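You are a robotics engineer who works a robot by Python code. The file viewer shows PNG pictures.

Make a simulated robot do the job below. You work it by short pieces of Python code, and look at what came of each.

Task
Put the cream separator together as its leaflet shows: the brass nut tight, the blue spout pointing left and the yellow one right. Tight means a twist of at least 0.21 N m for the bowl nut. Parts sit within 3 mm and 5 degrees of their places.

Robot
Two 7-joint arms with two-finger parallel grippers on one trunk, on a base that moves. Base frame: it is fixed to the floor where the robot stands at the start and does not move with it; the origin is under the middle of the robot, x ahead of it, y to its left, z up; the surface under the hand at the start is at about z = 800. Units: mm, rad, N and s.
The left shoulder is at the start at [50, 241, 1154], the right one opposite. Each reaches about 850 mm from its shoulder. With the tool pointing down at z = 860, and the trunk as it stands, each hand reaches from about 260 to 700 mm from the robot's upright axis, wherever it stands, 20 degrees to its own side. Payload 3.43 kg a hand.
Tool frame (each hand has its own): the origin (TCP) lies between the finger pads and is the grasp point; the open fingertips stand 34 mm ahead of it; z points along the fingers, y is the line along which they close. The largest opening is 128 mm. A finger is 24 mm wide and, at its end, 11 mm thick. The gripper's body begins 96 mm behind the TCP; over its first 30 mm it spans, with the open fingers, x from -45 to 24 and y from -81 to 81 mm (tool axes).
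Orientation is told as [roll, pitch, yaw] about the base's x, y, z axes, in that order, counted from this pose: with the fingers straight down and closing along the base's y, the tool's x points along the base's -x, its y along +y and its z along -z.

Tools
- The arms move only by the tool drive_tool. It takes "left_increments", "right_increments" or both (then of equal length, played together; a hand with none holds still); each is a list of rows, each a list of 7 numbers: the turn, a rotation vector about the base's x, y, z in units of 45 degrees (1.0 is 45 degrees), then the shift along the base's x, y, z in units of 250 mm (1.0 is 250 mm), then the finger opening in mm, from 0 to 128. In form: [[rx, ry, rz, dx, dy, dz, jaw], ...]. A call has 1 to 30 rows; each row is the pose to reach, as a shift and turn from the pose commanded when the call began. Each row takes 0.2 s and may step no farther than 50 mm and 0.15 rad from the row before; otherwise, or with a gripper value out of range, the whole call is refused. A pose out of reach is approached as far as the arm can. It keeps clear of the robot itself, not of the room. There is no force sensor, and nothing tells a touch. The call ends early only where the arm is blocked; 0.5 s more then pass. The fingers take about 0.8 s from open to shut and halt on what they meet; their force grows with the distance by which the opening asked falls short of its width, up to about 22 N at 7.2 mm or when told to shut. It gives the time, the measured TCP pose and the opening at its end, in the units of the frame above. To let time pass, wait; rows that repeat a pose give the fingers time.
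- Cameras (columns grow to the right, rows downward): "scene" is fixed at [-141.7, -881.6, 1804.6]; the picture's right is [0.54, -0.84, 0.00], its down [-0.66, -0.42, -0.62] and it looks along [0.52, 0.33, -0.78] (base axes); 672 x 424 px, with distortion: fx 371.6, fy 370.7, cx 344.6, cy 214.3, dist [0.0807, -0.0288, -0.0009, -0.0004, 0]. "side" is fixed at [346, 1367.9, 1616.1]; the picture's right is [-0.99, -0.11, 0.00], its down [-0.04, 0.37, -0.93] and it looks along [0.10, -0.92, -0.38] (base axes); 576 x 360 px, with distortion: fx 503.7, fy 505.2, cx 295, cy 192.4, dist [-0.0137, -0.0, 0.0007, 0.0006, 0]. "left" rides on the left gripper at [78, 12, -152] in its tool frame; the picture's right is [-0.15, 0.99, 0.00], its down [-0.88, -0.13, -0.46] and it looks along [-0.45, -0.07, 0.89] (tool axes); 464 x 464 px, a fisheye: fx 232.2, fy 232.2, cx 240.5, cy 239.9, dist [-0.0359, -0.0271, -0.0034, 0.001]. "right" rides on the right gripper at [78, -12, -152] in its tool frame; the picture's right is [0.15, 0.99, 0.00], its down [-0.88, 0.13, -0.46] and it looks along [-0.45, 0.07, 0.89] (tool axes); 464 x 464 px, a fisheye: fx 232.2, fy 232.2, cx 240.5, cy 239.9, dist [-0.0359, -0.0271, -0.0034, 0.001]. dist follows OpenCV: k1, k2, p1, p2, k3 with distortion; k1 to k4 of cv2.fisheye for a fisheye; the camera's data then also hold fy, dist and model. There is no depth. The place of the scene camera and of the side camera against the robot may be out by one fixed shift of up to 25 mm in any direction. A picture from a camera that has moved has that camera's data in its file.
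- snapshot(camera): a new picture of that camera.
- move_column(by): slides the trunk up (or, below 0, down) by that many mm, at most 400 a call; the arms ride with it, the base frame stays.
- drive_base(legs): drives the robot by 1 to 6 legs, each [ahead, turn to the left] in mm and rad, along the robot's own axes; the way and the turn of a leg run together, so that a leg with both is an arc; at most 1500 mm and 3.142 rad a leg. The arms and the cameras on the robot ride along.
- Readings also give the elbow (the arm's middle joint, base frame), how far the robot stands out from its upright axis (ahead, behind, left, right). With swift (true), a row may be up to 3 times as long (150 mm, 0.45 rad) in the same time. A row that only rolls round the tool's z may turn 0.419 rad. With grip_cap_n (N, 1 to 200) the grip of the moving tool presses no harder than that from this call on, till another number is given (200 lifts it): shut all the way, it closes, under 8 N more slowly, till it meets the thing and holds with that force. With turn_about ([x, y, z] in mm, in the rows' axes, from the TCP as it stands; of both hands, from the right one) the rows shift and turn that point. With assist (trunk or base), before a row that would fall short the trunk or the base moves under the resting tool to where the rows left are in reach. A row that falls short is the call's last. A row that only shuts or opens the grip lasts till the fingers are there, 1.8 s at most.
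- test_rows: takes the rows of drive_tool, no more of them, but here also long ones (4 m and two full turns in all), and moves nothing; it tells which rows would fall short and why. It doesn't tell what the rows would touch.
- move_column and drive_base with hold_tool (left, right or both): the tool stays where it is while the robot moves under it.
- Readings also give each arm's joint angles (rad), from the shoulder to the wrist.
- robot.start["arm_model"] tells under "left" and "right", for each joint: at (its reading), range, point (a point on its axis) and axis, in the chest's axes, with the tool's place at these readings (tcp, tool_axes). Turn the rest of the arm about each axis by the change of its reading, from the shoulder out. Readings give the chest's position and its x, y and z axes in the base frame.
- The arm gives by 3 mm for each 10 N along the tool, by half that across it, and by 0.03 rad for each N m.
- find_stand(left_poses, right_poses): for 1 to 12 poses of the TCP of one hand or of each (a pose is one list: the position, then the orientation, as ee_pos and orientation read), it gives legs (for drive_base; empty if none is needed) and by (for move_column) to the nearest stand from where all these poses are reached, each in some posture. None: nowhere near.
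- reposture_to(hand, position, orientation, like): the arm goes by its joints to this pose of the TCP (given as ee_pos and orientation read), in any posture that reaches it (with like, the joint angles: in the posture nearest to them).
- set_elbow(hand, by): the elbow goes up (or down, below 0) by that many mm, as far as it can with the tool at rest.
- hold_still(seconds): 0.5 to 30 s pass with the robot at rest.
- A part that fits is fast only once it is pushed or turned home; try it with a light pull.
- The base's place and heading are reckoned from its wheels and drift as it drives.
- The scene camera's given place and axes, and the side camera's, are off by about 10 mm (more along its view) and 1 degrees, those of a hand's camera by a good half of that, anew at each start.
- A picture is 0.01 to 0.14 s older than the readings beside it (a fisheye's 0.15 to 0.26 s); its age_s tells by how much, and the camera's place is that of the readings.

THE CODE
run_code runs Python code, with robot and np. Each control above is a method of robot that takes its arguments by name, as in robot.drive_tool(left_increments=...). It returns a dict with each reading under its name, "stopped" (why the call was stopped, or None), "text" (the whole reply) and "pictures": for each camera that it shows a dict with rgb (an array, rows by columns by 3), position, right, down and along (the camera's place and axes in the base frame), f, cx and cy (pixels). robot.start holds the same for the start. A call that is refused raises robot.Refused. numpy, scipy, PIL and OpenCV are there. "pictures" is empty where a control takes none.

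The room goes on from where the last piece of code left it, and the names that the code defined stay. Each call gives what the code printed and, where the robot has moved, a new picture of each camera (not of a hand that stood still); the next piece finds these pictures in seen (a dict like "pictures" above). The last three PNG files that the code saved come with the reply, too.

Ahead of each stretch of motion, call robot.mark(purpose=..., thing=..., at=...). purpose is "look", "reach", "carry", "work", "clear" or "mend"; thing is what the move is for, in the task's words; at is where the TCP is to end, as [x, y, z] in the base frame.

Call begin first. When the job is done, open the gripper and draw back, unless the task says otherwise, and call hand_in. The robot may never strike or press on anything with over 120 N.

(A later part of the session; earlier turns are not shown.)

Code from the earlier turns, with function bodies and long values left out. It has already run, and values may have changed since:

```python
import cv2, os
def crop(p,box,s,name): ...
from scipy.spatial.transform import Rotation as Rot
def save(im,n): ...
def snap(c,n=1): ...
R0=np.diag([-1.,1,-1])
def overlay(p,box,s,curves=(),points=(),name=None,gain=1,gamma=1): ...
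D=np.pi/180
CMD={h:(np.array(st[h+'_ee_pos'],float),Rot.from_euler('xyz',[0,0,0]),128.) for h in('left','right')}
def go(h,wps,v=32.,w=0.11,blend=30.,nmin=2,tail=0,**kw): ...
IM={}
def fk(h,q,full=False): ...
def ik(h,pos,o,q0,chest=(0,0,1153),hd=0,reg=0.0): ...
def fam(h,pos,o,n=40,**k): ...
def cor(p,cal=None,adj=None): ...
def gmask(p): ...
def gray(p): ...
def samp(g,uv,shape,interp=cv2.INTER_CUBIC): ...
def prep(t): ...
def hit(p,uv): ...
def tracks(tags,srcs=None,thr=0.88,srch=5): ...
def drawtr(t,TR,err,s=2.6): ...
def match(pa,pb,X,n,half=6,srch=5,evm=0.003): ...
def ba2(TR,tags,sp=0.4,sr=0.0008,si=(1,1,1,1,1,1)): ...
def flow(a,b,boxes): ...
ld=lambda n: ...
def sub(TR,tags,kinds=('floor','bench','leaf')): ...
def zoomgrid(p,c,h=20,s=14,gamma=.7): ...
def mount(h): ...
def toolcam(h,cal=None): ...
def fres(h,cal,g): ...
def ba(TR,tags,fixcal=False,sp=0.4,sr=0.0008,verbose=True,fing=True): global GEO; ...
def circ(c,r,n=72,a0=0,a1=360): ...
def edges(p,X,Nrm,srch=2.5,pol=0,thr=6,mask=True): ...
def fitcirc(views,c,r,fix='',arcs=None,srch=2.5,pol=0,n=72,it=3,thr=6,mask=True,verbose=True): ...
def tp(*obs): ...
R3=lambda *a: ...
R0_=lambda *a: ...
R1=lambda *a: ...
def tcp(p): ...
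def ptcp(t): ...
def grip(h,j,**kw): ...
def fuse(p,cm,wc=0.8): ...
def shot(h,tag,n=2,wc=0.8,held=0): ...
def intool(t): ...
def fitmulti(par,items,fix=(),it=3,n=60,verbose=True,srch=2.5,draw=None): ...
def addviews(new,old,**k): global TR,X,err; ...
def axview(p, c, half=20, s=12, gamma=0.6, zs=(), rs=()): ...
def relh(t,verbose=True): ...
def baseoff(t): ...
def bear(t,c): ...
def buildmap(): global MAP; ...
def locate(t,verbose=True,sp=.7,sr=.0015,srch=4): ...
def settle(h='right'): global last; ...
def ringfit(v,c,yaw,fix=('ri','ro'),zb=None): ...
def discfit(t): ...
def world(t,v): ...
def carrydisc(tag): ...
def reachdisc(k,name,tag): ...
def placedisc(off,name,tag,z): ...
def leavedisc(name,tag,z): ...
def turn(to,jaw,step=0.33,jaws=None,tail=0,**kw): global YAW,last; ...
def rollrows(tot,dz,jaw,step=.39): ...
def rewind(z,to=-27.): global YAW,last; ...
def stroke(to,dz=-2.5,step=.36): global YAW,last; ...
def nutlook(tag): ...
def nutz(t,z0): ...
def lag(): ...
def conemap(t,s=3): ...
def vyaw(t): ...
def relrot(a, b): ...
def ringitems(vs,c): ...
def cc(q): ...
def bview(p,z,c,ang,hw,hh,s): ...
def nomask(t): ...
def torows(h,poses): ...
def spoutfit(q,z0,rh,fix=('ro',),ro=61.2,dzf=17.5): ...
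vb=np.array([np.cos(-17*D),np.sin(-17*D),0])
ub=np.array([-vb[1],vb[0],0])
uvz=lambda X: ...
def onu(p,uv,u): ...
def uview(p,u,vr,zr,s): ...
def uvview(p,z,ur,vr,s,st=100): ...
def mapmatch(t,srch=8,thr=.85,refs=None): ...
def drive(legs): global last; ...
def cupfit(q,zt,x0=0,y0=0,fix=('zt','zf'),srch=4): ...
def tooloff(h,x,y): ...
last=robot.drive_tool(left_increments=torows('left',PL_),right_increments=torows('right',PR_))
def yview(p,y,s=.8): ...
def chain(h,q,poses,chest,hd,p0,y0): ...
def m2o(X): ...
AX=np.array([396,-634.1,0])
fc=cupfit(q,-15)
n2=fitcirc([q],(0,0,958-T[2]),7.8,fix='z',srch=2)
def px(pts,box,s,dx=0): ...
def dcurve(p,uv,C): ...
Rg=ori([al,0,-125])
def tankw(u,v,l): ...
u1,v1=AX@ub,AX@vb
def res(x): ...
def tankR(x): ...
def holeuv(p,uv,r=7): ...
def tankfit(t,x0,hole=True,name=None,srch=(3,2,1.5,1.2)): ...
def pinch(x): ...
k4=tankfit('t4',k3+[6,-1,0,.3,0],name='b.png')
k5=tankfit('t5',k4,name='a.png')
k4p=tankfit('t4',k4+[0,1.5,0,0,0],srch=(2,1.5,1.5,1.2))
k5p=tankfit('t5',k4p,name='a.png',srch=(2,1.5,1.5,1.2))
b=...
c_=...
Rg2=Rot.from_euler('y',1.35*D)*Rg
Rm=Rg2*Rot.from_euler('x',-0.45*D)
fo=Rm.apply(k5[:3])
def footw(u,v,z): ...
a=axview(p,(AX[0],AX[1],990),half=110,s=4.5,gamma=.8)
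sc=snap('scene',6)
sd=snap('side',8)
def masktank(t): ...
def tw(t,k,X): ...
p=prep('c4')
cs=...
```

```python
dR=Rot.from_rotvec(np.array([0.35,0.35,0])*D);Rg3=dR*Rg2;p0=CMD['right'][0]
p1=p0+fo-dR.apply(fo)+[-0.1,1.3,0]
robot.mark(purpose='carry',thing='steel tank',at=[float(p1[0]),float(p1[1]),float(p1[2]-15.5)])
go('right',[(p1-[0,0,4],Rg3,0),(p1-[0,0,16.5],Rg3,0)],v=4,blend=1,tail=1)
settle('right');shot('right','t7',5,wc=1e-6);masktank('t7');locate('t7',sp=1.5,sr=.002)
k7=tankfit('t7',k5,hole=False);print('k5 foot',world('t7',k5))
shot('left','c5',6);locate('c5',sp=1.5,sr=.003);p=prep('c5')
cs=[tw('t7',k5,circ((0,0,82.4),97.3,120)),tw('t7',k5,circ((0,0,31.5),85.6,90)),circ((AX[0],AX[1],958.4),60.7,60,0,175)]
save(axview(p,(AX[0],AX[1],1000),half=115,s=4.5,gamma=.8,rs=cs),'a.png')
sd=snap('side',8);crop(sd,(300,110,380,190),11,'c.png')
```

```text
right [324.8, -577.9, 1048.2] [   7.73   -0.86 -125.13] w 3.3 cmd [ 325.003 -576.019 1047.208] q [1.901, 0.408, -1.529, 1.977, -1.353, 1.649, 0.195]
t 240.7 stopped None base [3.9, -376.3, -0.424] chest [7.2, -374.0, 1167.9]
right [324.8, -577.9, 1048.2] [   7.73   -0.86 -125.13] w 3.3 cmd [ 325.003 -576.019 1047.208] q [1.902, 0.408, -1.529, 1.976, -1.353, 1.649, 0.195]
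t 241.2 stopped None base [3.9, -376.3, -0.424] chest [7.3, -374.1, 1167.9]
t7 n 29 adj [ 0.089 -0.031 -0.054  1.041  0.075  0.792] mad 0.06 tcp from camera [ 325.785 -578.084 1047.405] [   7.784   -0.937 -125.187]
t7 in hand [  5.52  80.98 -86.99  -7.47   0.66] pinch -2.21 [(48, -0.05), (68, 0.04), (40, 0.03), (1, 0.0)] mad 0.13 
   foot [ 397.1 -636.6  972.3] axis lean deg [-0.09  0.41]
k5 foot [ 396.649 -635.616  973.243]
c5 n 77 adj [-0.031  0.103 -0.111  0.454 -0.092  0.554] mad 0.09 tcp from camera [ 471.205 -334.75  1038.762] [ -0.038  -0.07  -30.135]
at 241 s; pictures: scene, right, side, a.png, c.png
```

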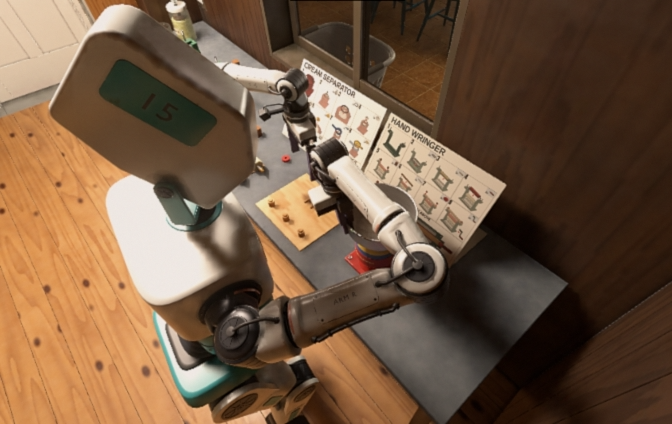

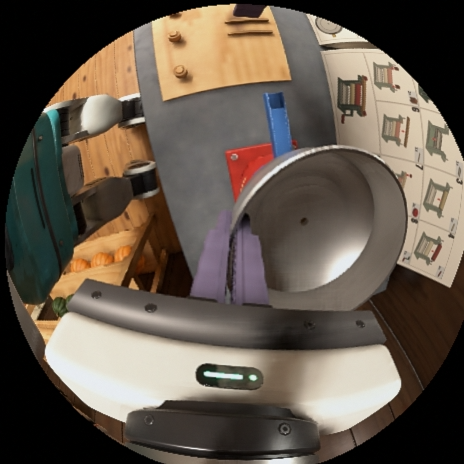

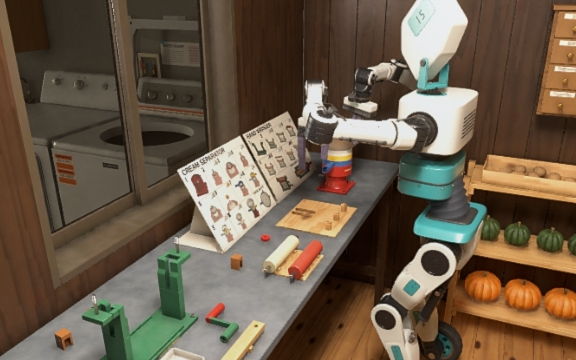

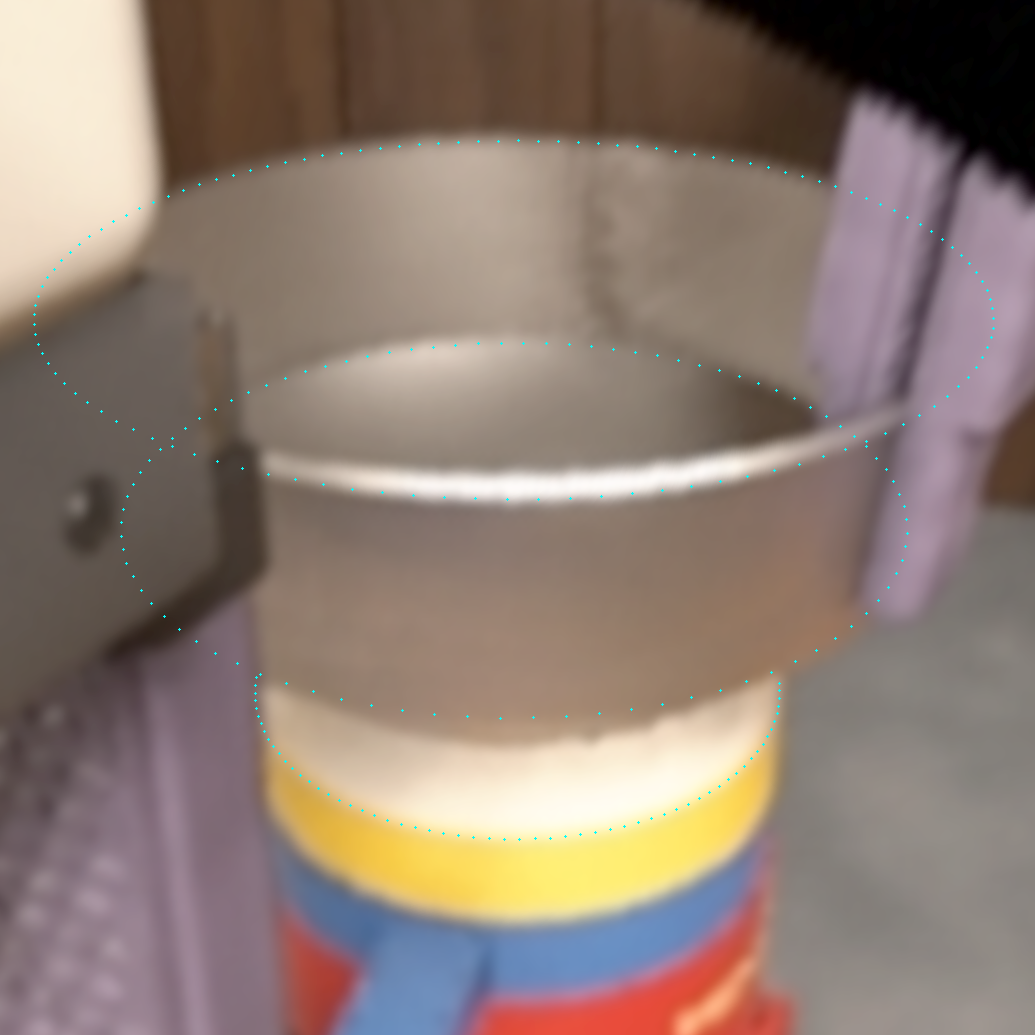

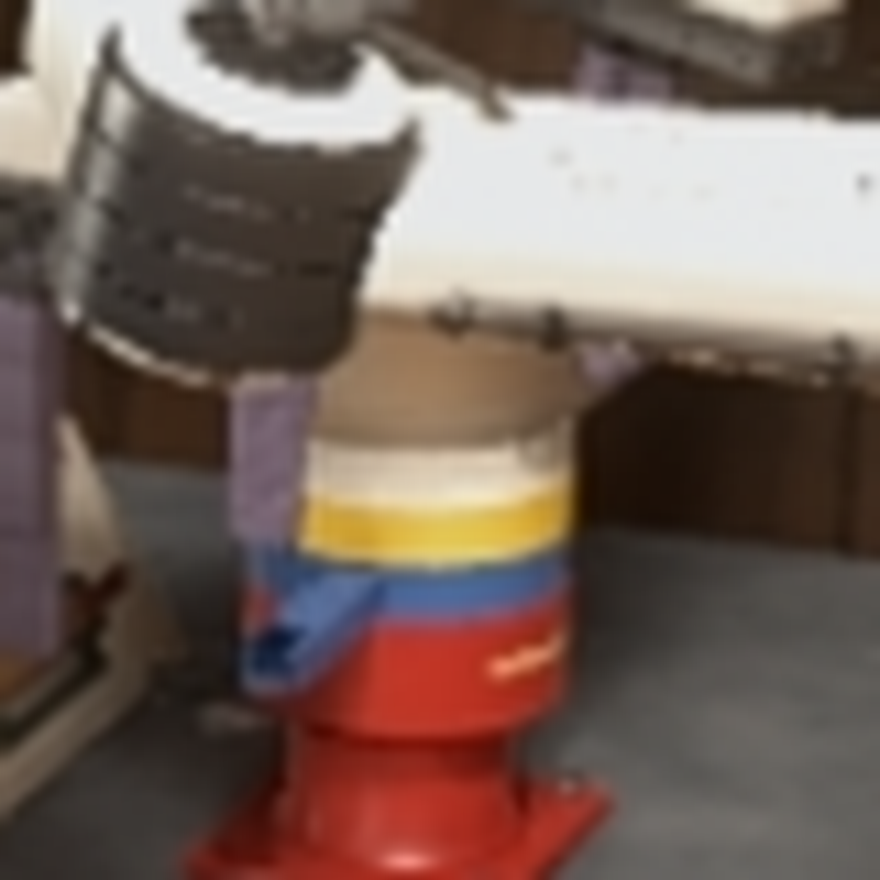

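```python
p0=CMD['right'][0]
robot.mark(purpose='work',thing='steel tank',at=[float(p0[0]),float(p0[1]+.7),float(p0[2]-3)])
go('right',[(p0+[0,0.7,-3.2],Rg3,0)],v=3,tail=1)
settle('right');shot('right','t8',5,wc=1e-6);masktank('t8');locate('t8',sp=1.5,sr=.002)
k8=tankfit('t8',k5,hole=False);print('k5 foot',world('t8',k5))
```

```text
right [324.3, -577.5, 1047.8] [   8.14   -0.74 -125.13] w 3.3 cmd [ 325.003 -575.319 1044.008] q [1.902, 0.407, -1.529, 1.983, -1.36, 1.649, 0.204]
t 242.1 stopped None base [3.9, -376.3, -0.424] chest [7.0, -374.0, 1168.0]
right [324.3, -577.4, 1047.8] [   8.37   -0.86 -125.19] w 3.3 cmd [ 325.003 -575.319 1044.008] q [1.902, 0.407, -1.529, 1.984, -1.36, 1.649, 0.206]
t 242.6 stopped None base [3.9, -376.3, -0.424] chest [7.0, -374.0, 1167.9]
t8 n 30 adj [ 0.145 -0.039 -0.047  0.553  0.845  0.769] mad 0.08 tcp from camera [ 325.397 -577.552 1046.814] [   8.349   -0.957 -125.259]
t8 in hand [  5.48  81.   -86.82  -7.42   0.69] pinch -2.25 [(49, -0.01), (66, 0.07), (40, 0.0), (1, 0.0)] mad 0.13 
   foot [ 397.3 -636.6  972.8] axis lean deg [-0.6   0.76]
k5 foot [ 396.776 -635.602  973.556]
at 243 s; pictures: scene, side
```

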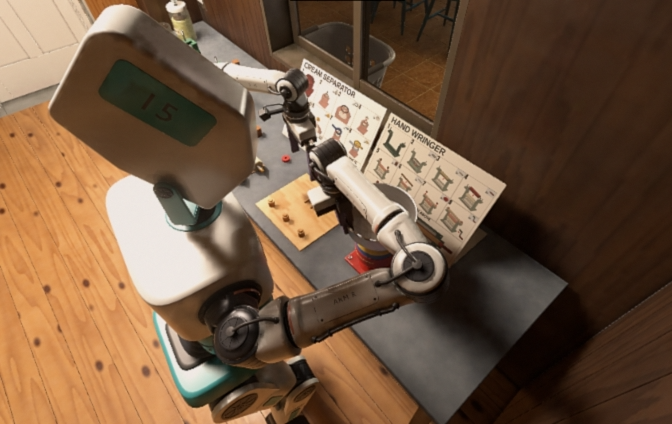

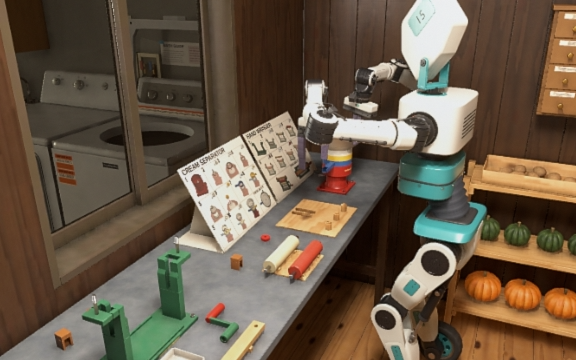

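```python
p0=CMD['right'][0]
go('right',[(p0+[0,0.8,3.4],Rg3,0)],v=3,tail=1)
settle('right');shot('right','t9',5,wc=1e-6);masktank('t9');locate('t9',sp=1.5,sr=.002)
k9=tankfit('t9',k5,hole=False);print('k5 foot',world('t9',k5))
```

```text
right [325.0, -575.2, 1047.6] [   7.62   -0.74 -125.08] w 3.3 cmd [ 325.003 -574.519 1047.408] q [1.901, 0.405, -1.525, 1.976, -1.351, 1.651, 0.201]
t 243.6 stopped None base [3.9, -376.3, -0.424] chest [7.4, -374.2, 1167.8]
right [325.1, -575.2, 1047.6] [   7.62   -0.74 -125.08] w 3.3 cmd [ 325.003 -574.519 1047.408] q [1.901, 0.405, -1.525, 1.976, -1.351, 1.649, 0.201]
t 244.1 stopped None base [3.9, -376.3, -0.424] chest [7.4, -374.2, 1167.9]
t9 n 29 adj [ 0.099 -0.008 -0.08   0.335  1.016  0.167] mad 0.05 tcp from camera [ 325.525 -576.601 1047.519] [   7.661   -0.878 -125.223]
t9 in hand [  5.54  80.95 -86.91  -7.45   0.7 ] pinch -2.26 [(47, -0.04), (68, 0.05), (40, -0.02), (1, 0.0)] mad 0.12 
   foot [ 396.7 -635.   972.3] axis lean deg [-0.06  0.27]
k5 foot [ 396.263 -634.026  973.154]
at 244 s; pictures: scene, side
```

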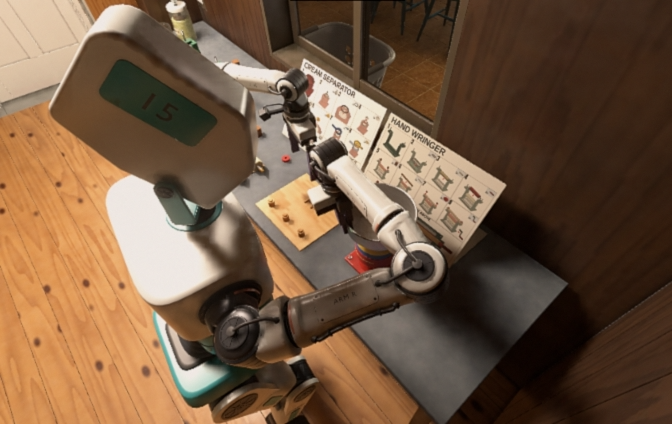

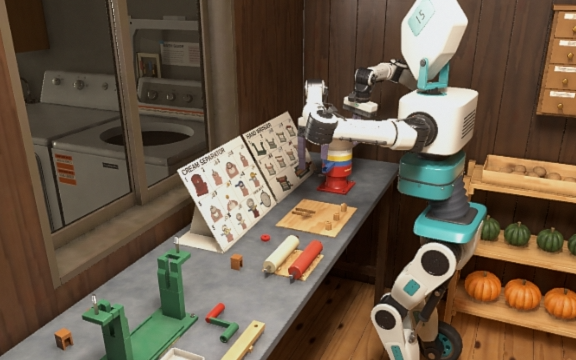

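```python
p0=CMD['right'][0];tz3=Rg3.apply([0,0,-1])
robot.mark(purpose='clear',thing='steel tank',at=[275,-770,1135])
grip('right',38);assert last['right_gripper_width']>30
go('right',[(p0-82*tz3,Rg3,38),((275,-770,1135),-122,90)],v=24,blend=14)
settle('right');shot('right','e1',5);shot('left','e2',6)
m=gmask(IM['e1']);IM['e1']['_m']=m
for t in('e1','e2'):
    try: locate(t,sp=1.5,sr=.003)
    except Exception as e: print(t,e)
p=prep('e2')
cs=[circ((396.5,-634.1,973.5+82.4),97.3,120),circ((396.5,-634.1,973.5+31.5),85.6,90),circ((AX[0],AX[1],958.4),60.7,60,0,175)]
a=axview(p,(AX[0],AX[1],985),half=125,s=3.4,gamma=.8,rs=cs)
b=axview(prep('e1'),(AX[0],AX[1],970),half=150,s=850/300,gamma=.7,rs=cs[:2])
save(np.hstack([a[:850,:850],b[:850,:850]]),'a.png')
crop(snap('scene',6),(325,170,445,300),7,'b.png')
```

```text
right [325.4, -575.4, 1046.3] [   7.62   -0.74 -125.08] w 38.4 cmd [ 325.003 -574.519 1047.408] q [1.899, 0.405, -1.527, 1.976, -1.353, 1.649, 0.201]
t 245.5 stopped None base [3.9, -376.3, -0.424] chest [7.3, -374.1, 1167.9]
right [273.3, -771.8, 1134.5] [  -0.23   -0.4  -121.87] w 93.5 cmd [ 275. -770. 1135.] q [2.094, 0.909, -1.578, 1.801, -1.148, 1.892, -0.473]
t 249.4 stopped None base [3.9, -376.3, -0.424] chest [7.3, -374.0, 1167.6]
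right [273.2, -771.8, 1134.5] [  -0.29   -0.34 -121.81] w 90.3 cmd [ 275. -770. 1135.] q [2.094, 0.909, -1.578, 1.801, -1.148, 1.892, -0.473]
t 249.9 stopped None base [3.9, -376.3, -0.424] chest [7.3, -374.1, 1167.6]
e1 n 22 adj [ 0.349 -0.051 -0.006  0.512  0.758 -0.48 ] mad 0.13 tcp from camera [ 274.405 -771.957 1135.708] [  -0.139   -0.592 -121.91 ]
e2 n 77 adj [-0.04   0.079 -0.103  0.211  0.055  0.668] mad 0.09 tcp from camera [ 471.198 -334.984 1038.755] [ -0.017  -0.068 -30.119]
at 250 s; pictures: scene, right, side, a.png, b.png
```

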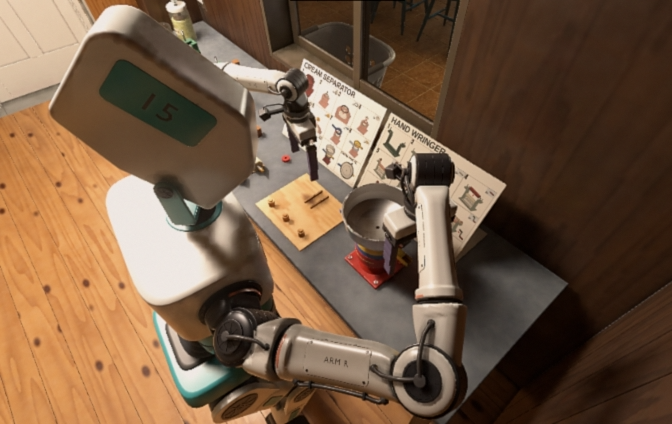

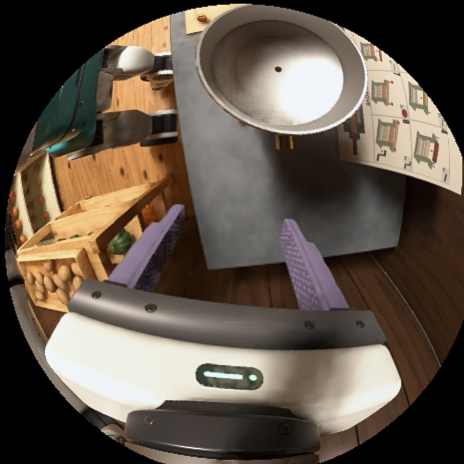

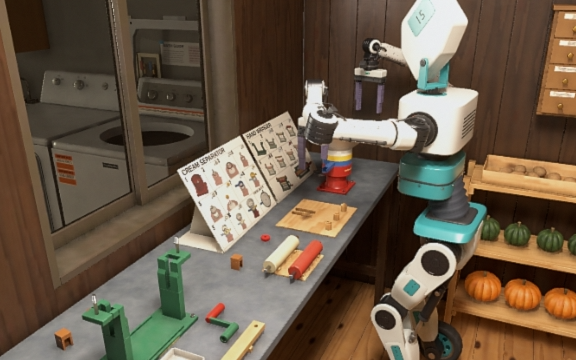

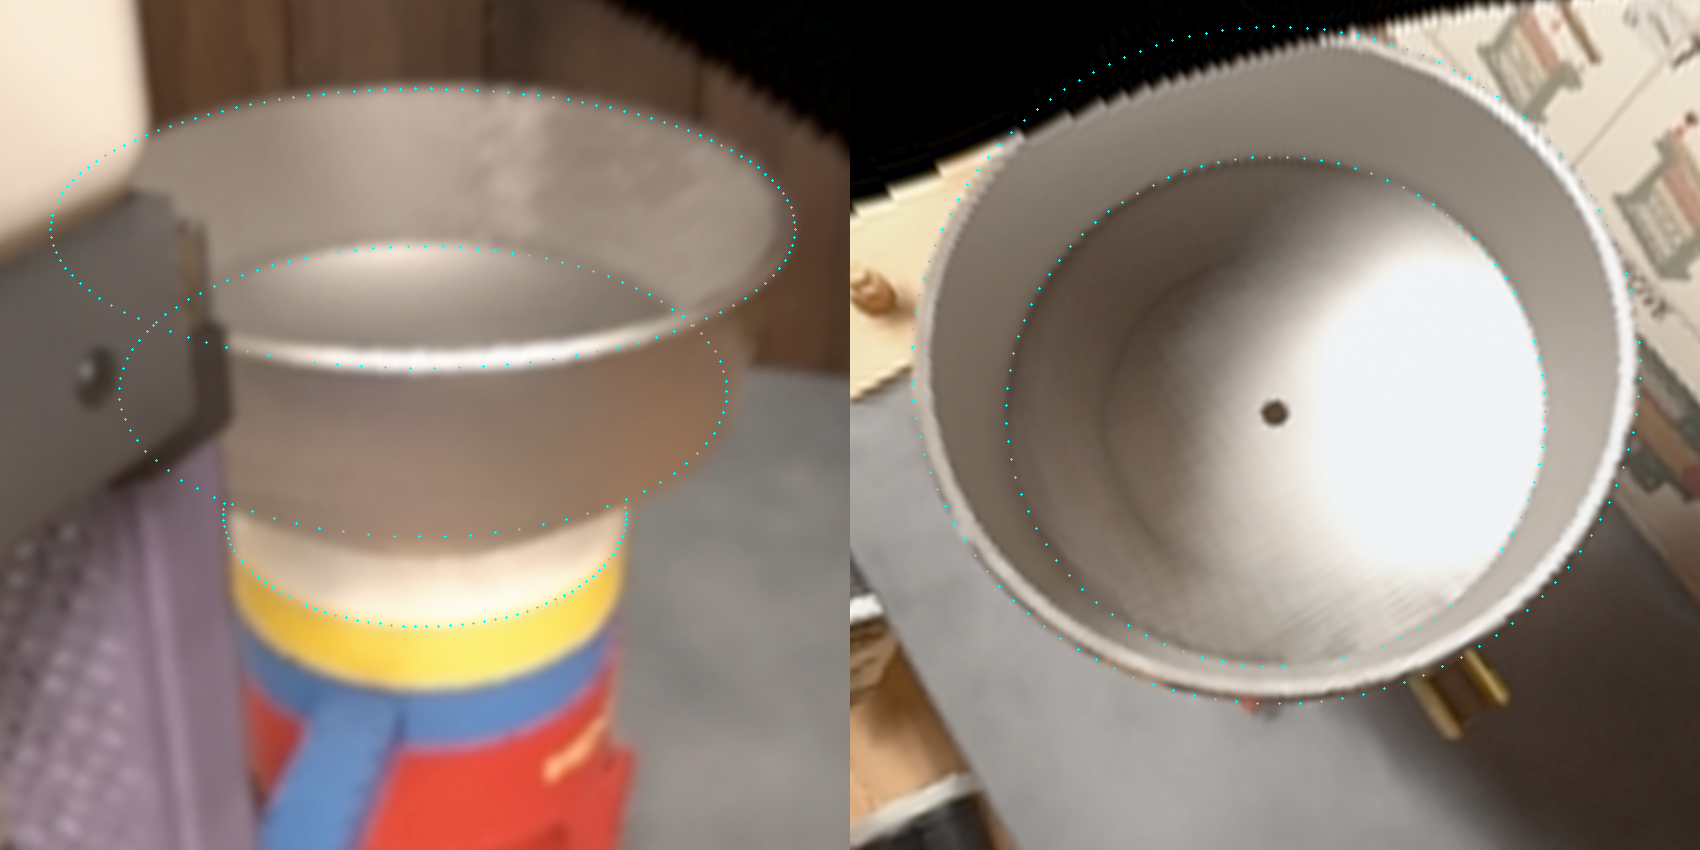

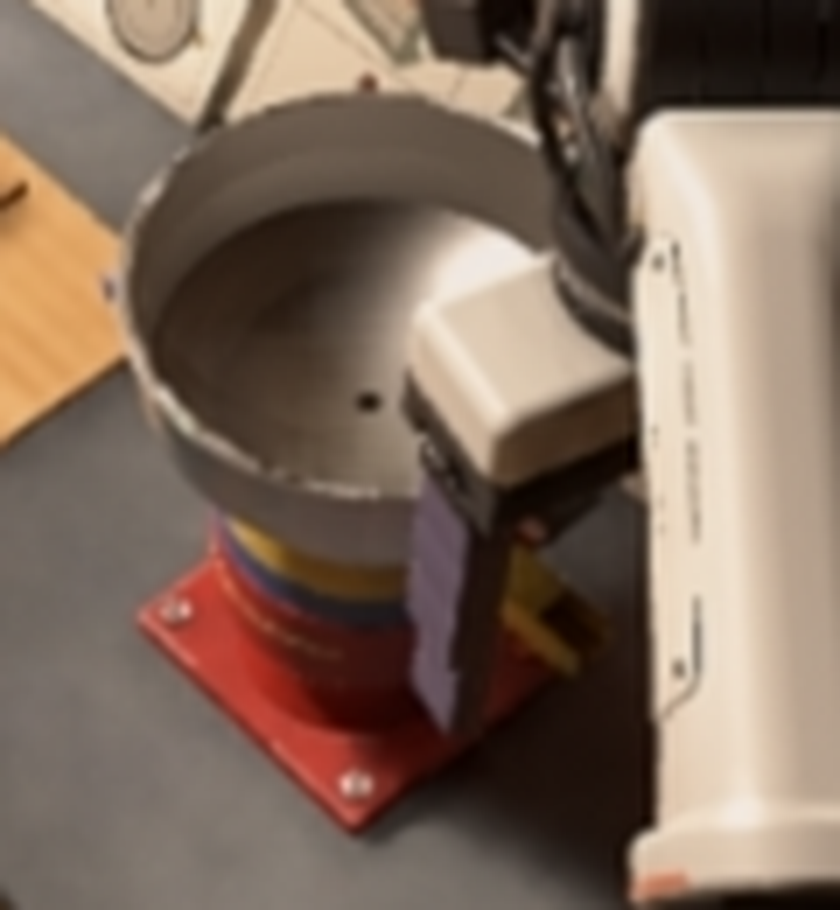

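```python
C=np.array([396.4,-634.1])
a=bview(prep('e1'),955,C,-106.8,(-60,150),35,6);b=bview(prep('t9'),931,C,73.2,(-80,170),35,6)
save(np.vstack([a[:,:540],b[:,:540]]),'a.png')
s0_=robot.start['pictures'];sc=snap('scene',3);sd=snap('side',3)
top=np.hstack([s0_['scene']['rgb'],sc['rgb']]);bot=np.hstack([s0_['side']['rgb'],sd['rgb']]);bot=cv2.resize(bot,(top.shape[1],int(bot.shape[0]*top.shape[1]/bot.shape[1])))
save(np.vstack([top,bot]),'b.png')
```

```text
at 250 s; pictures: a.png, b.png
```

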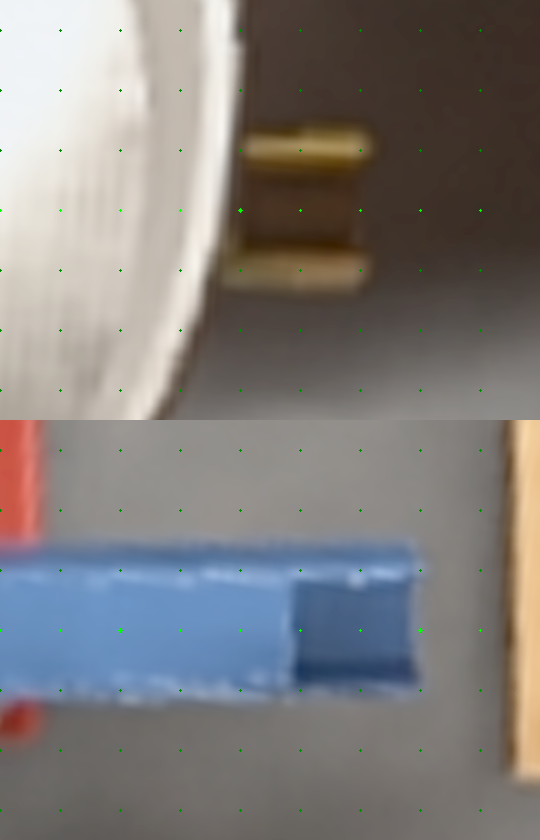

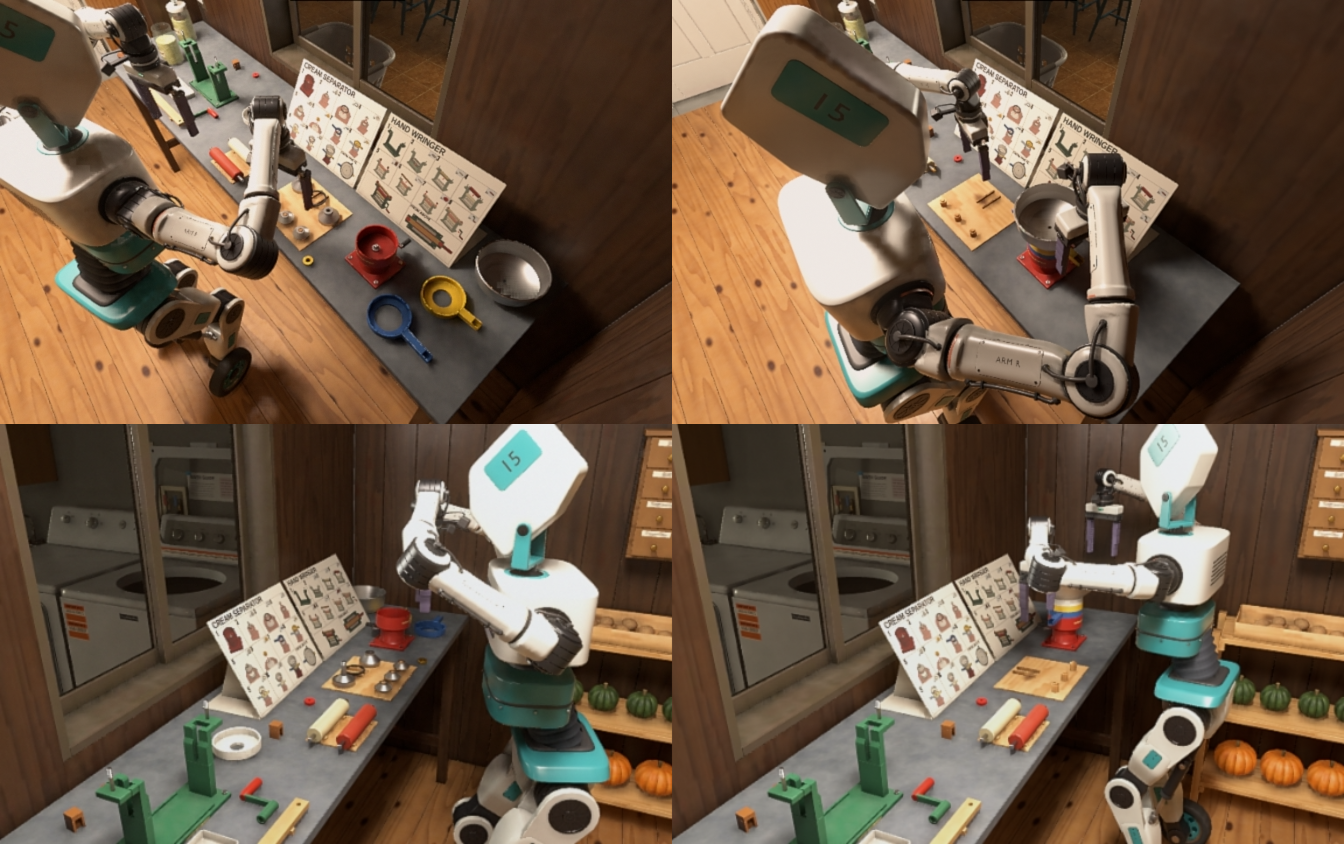

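Request:
hand_in()

```text
Handed in.
```

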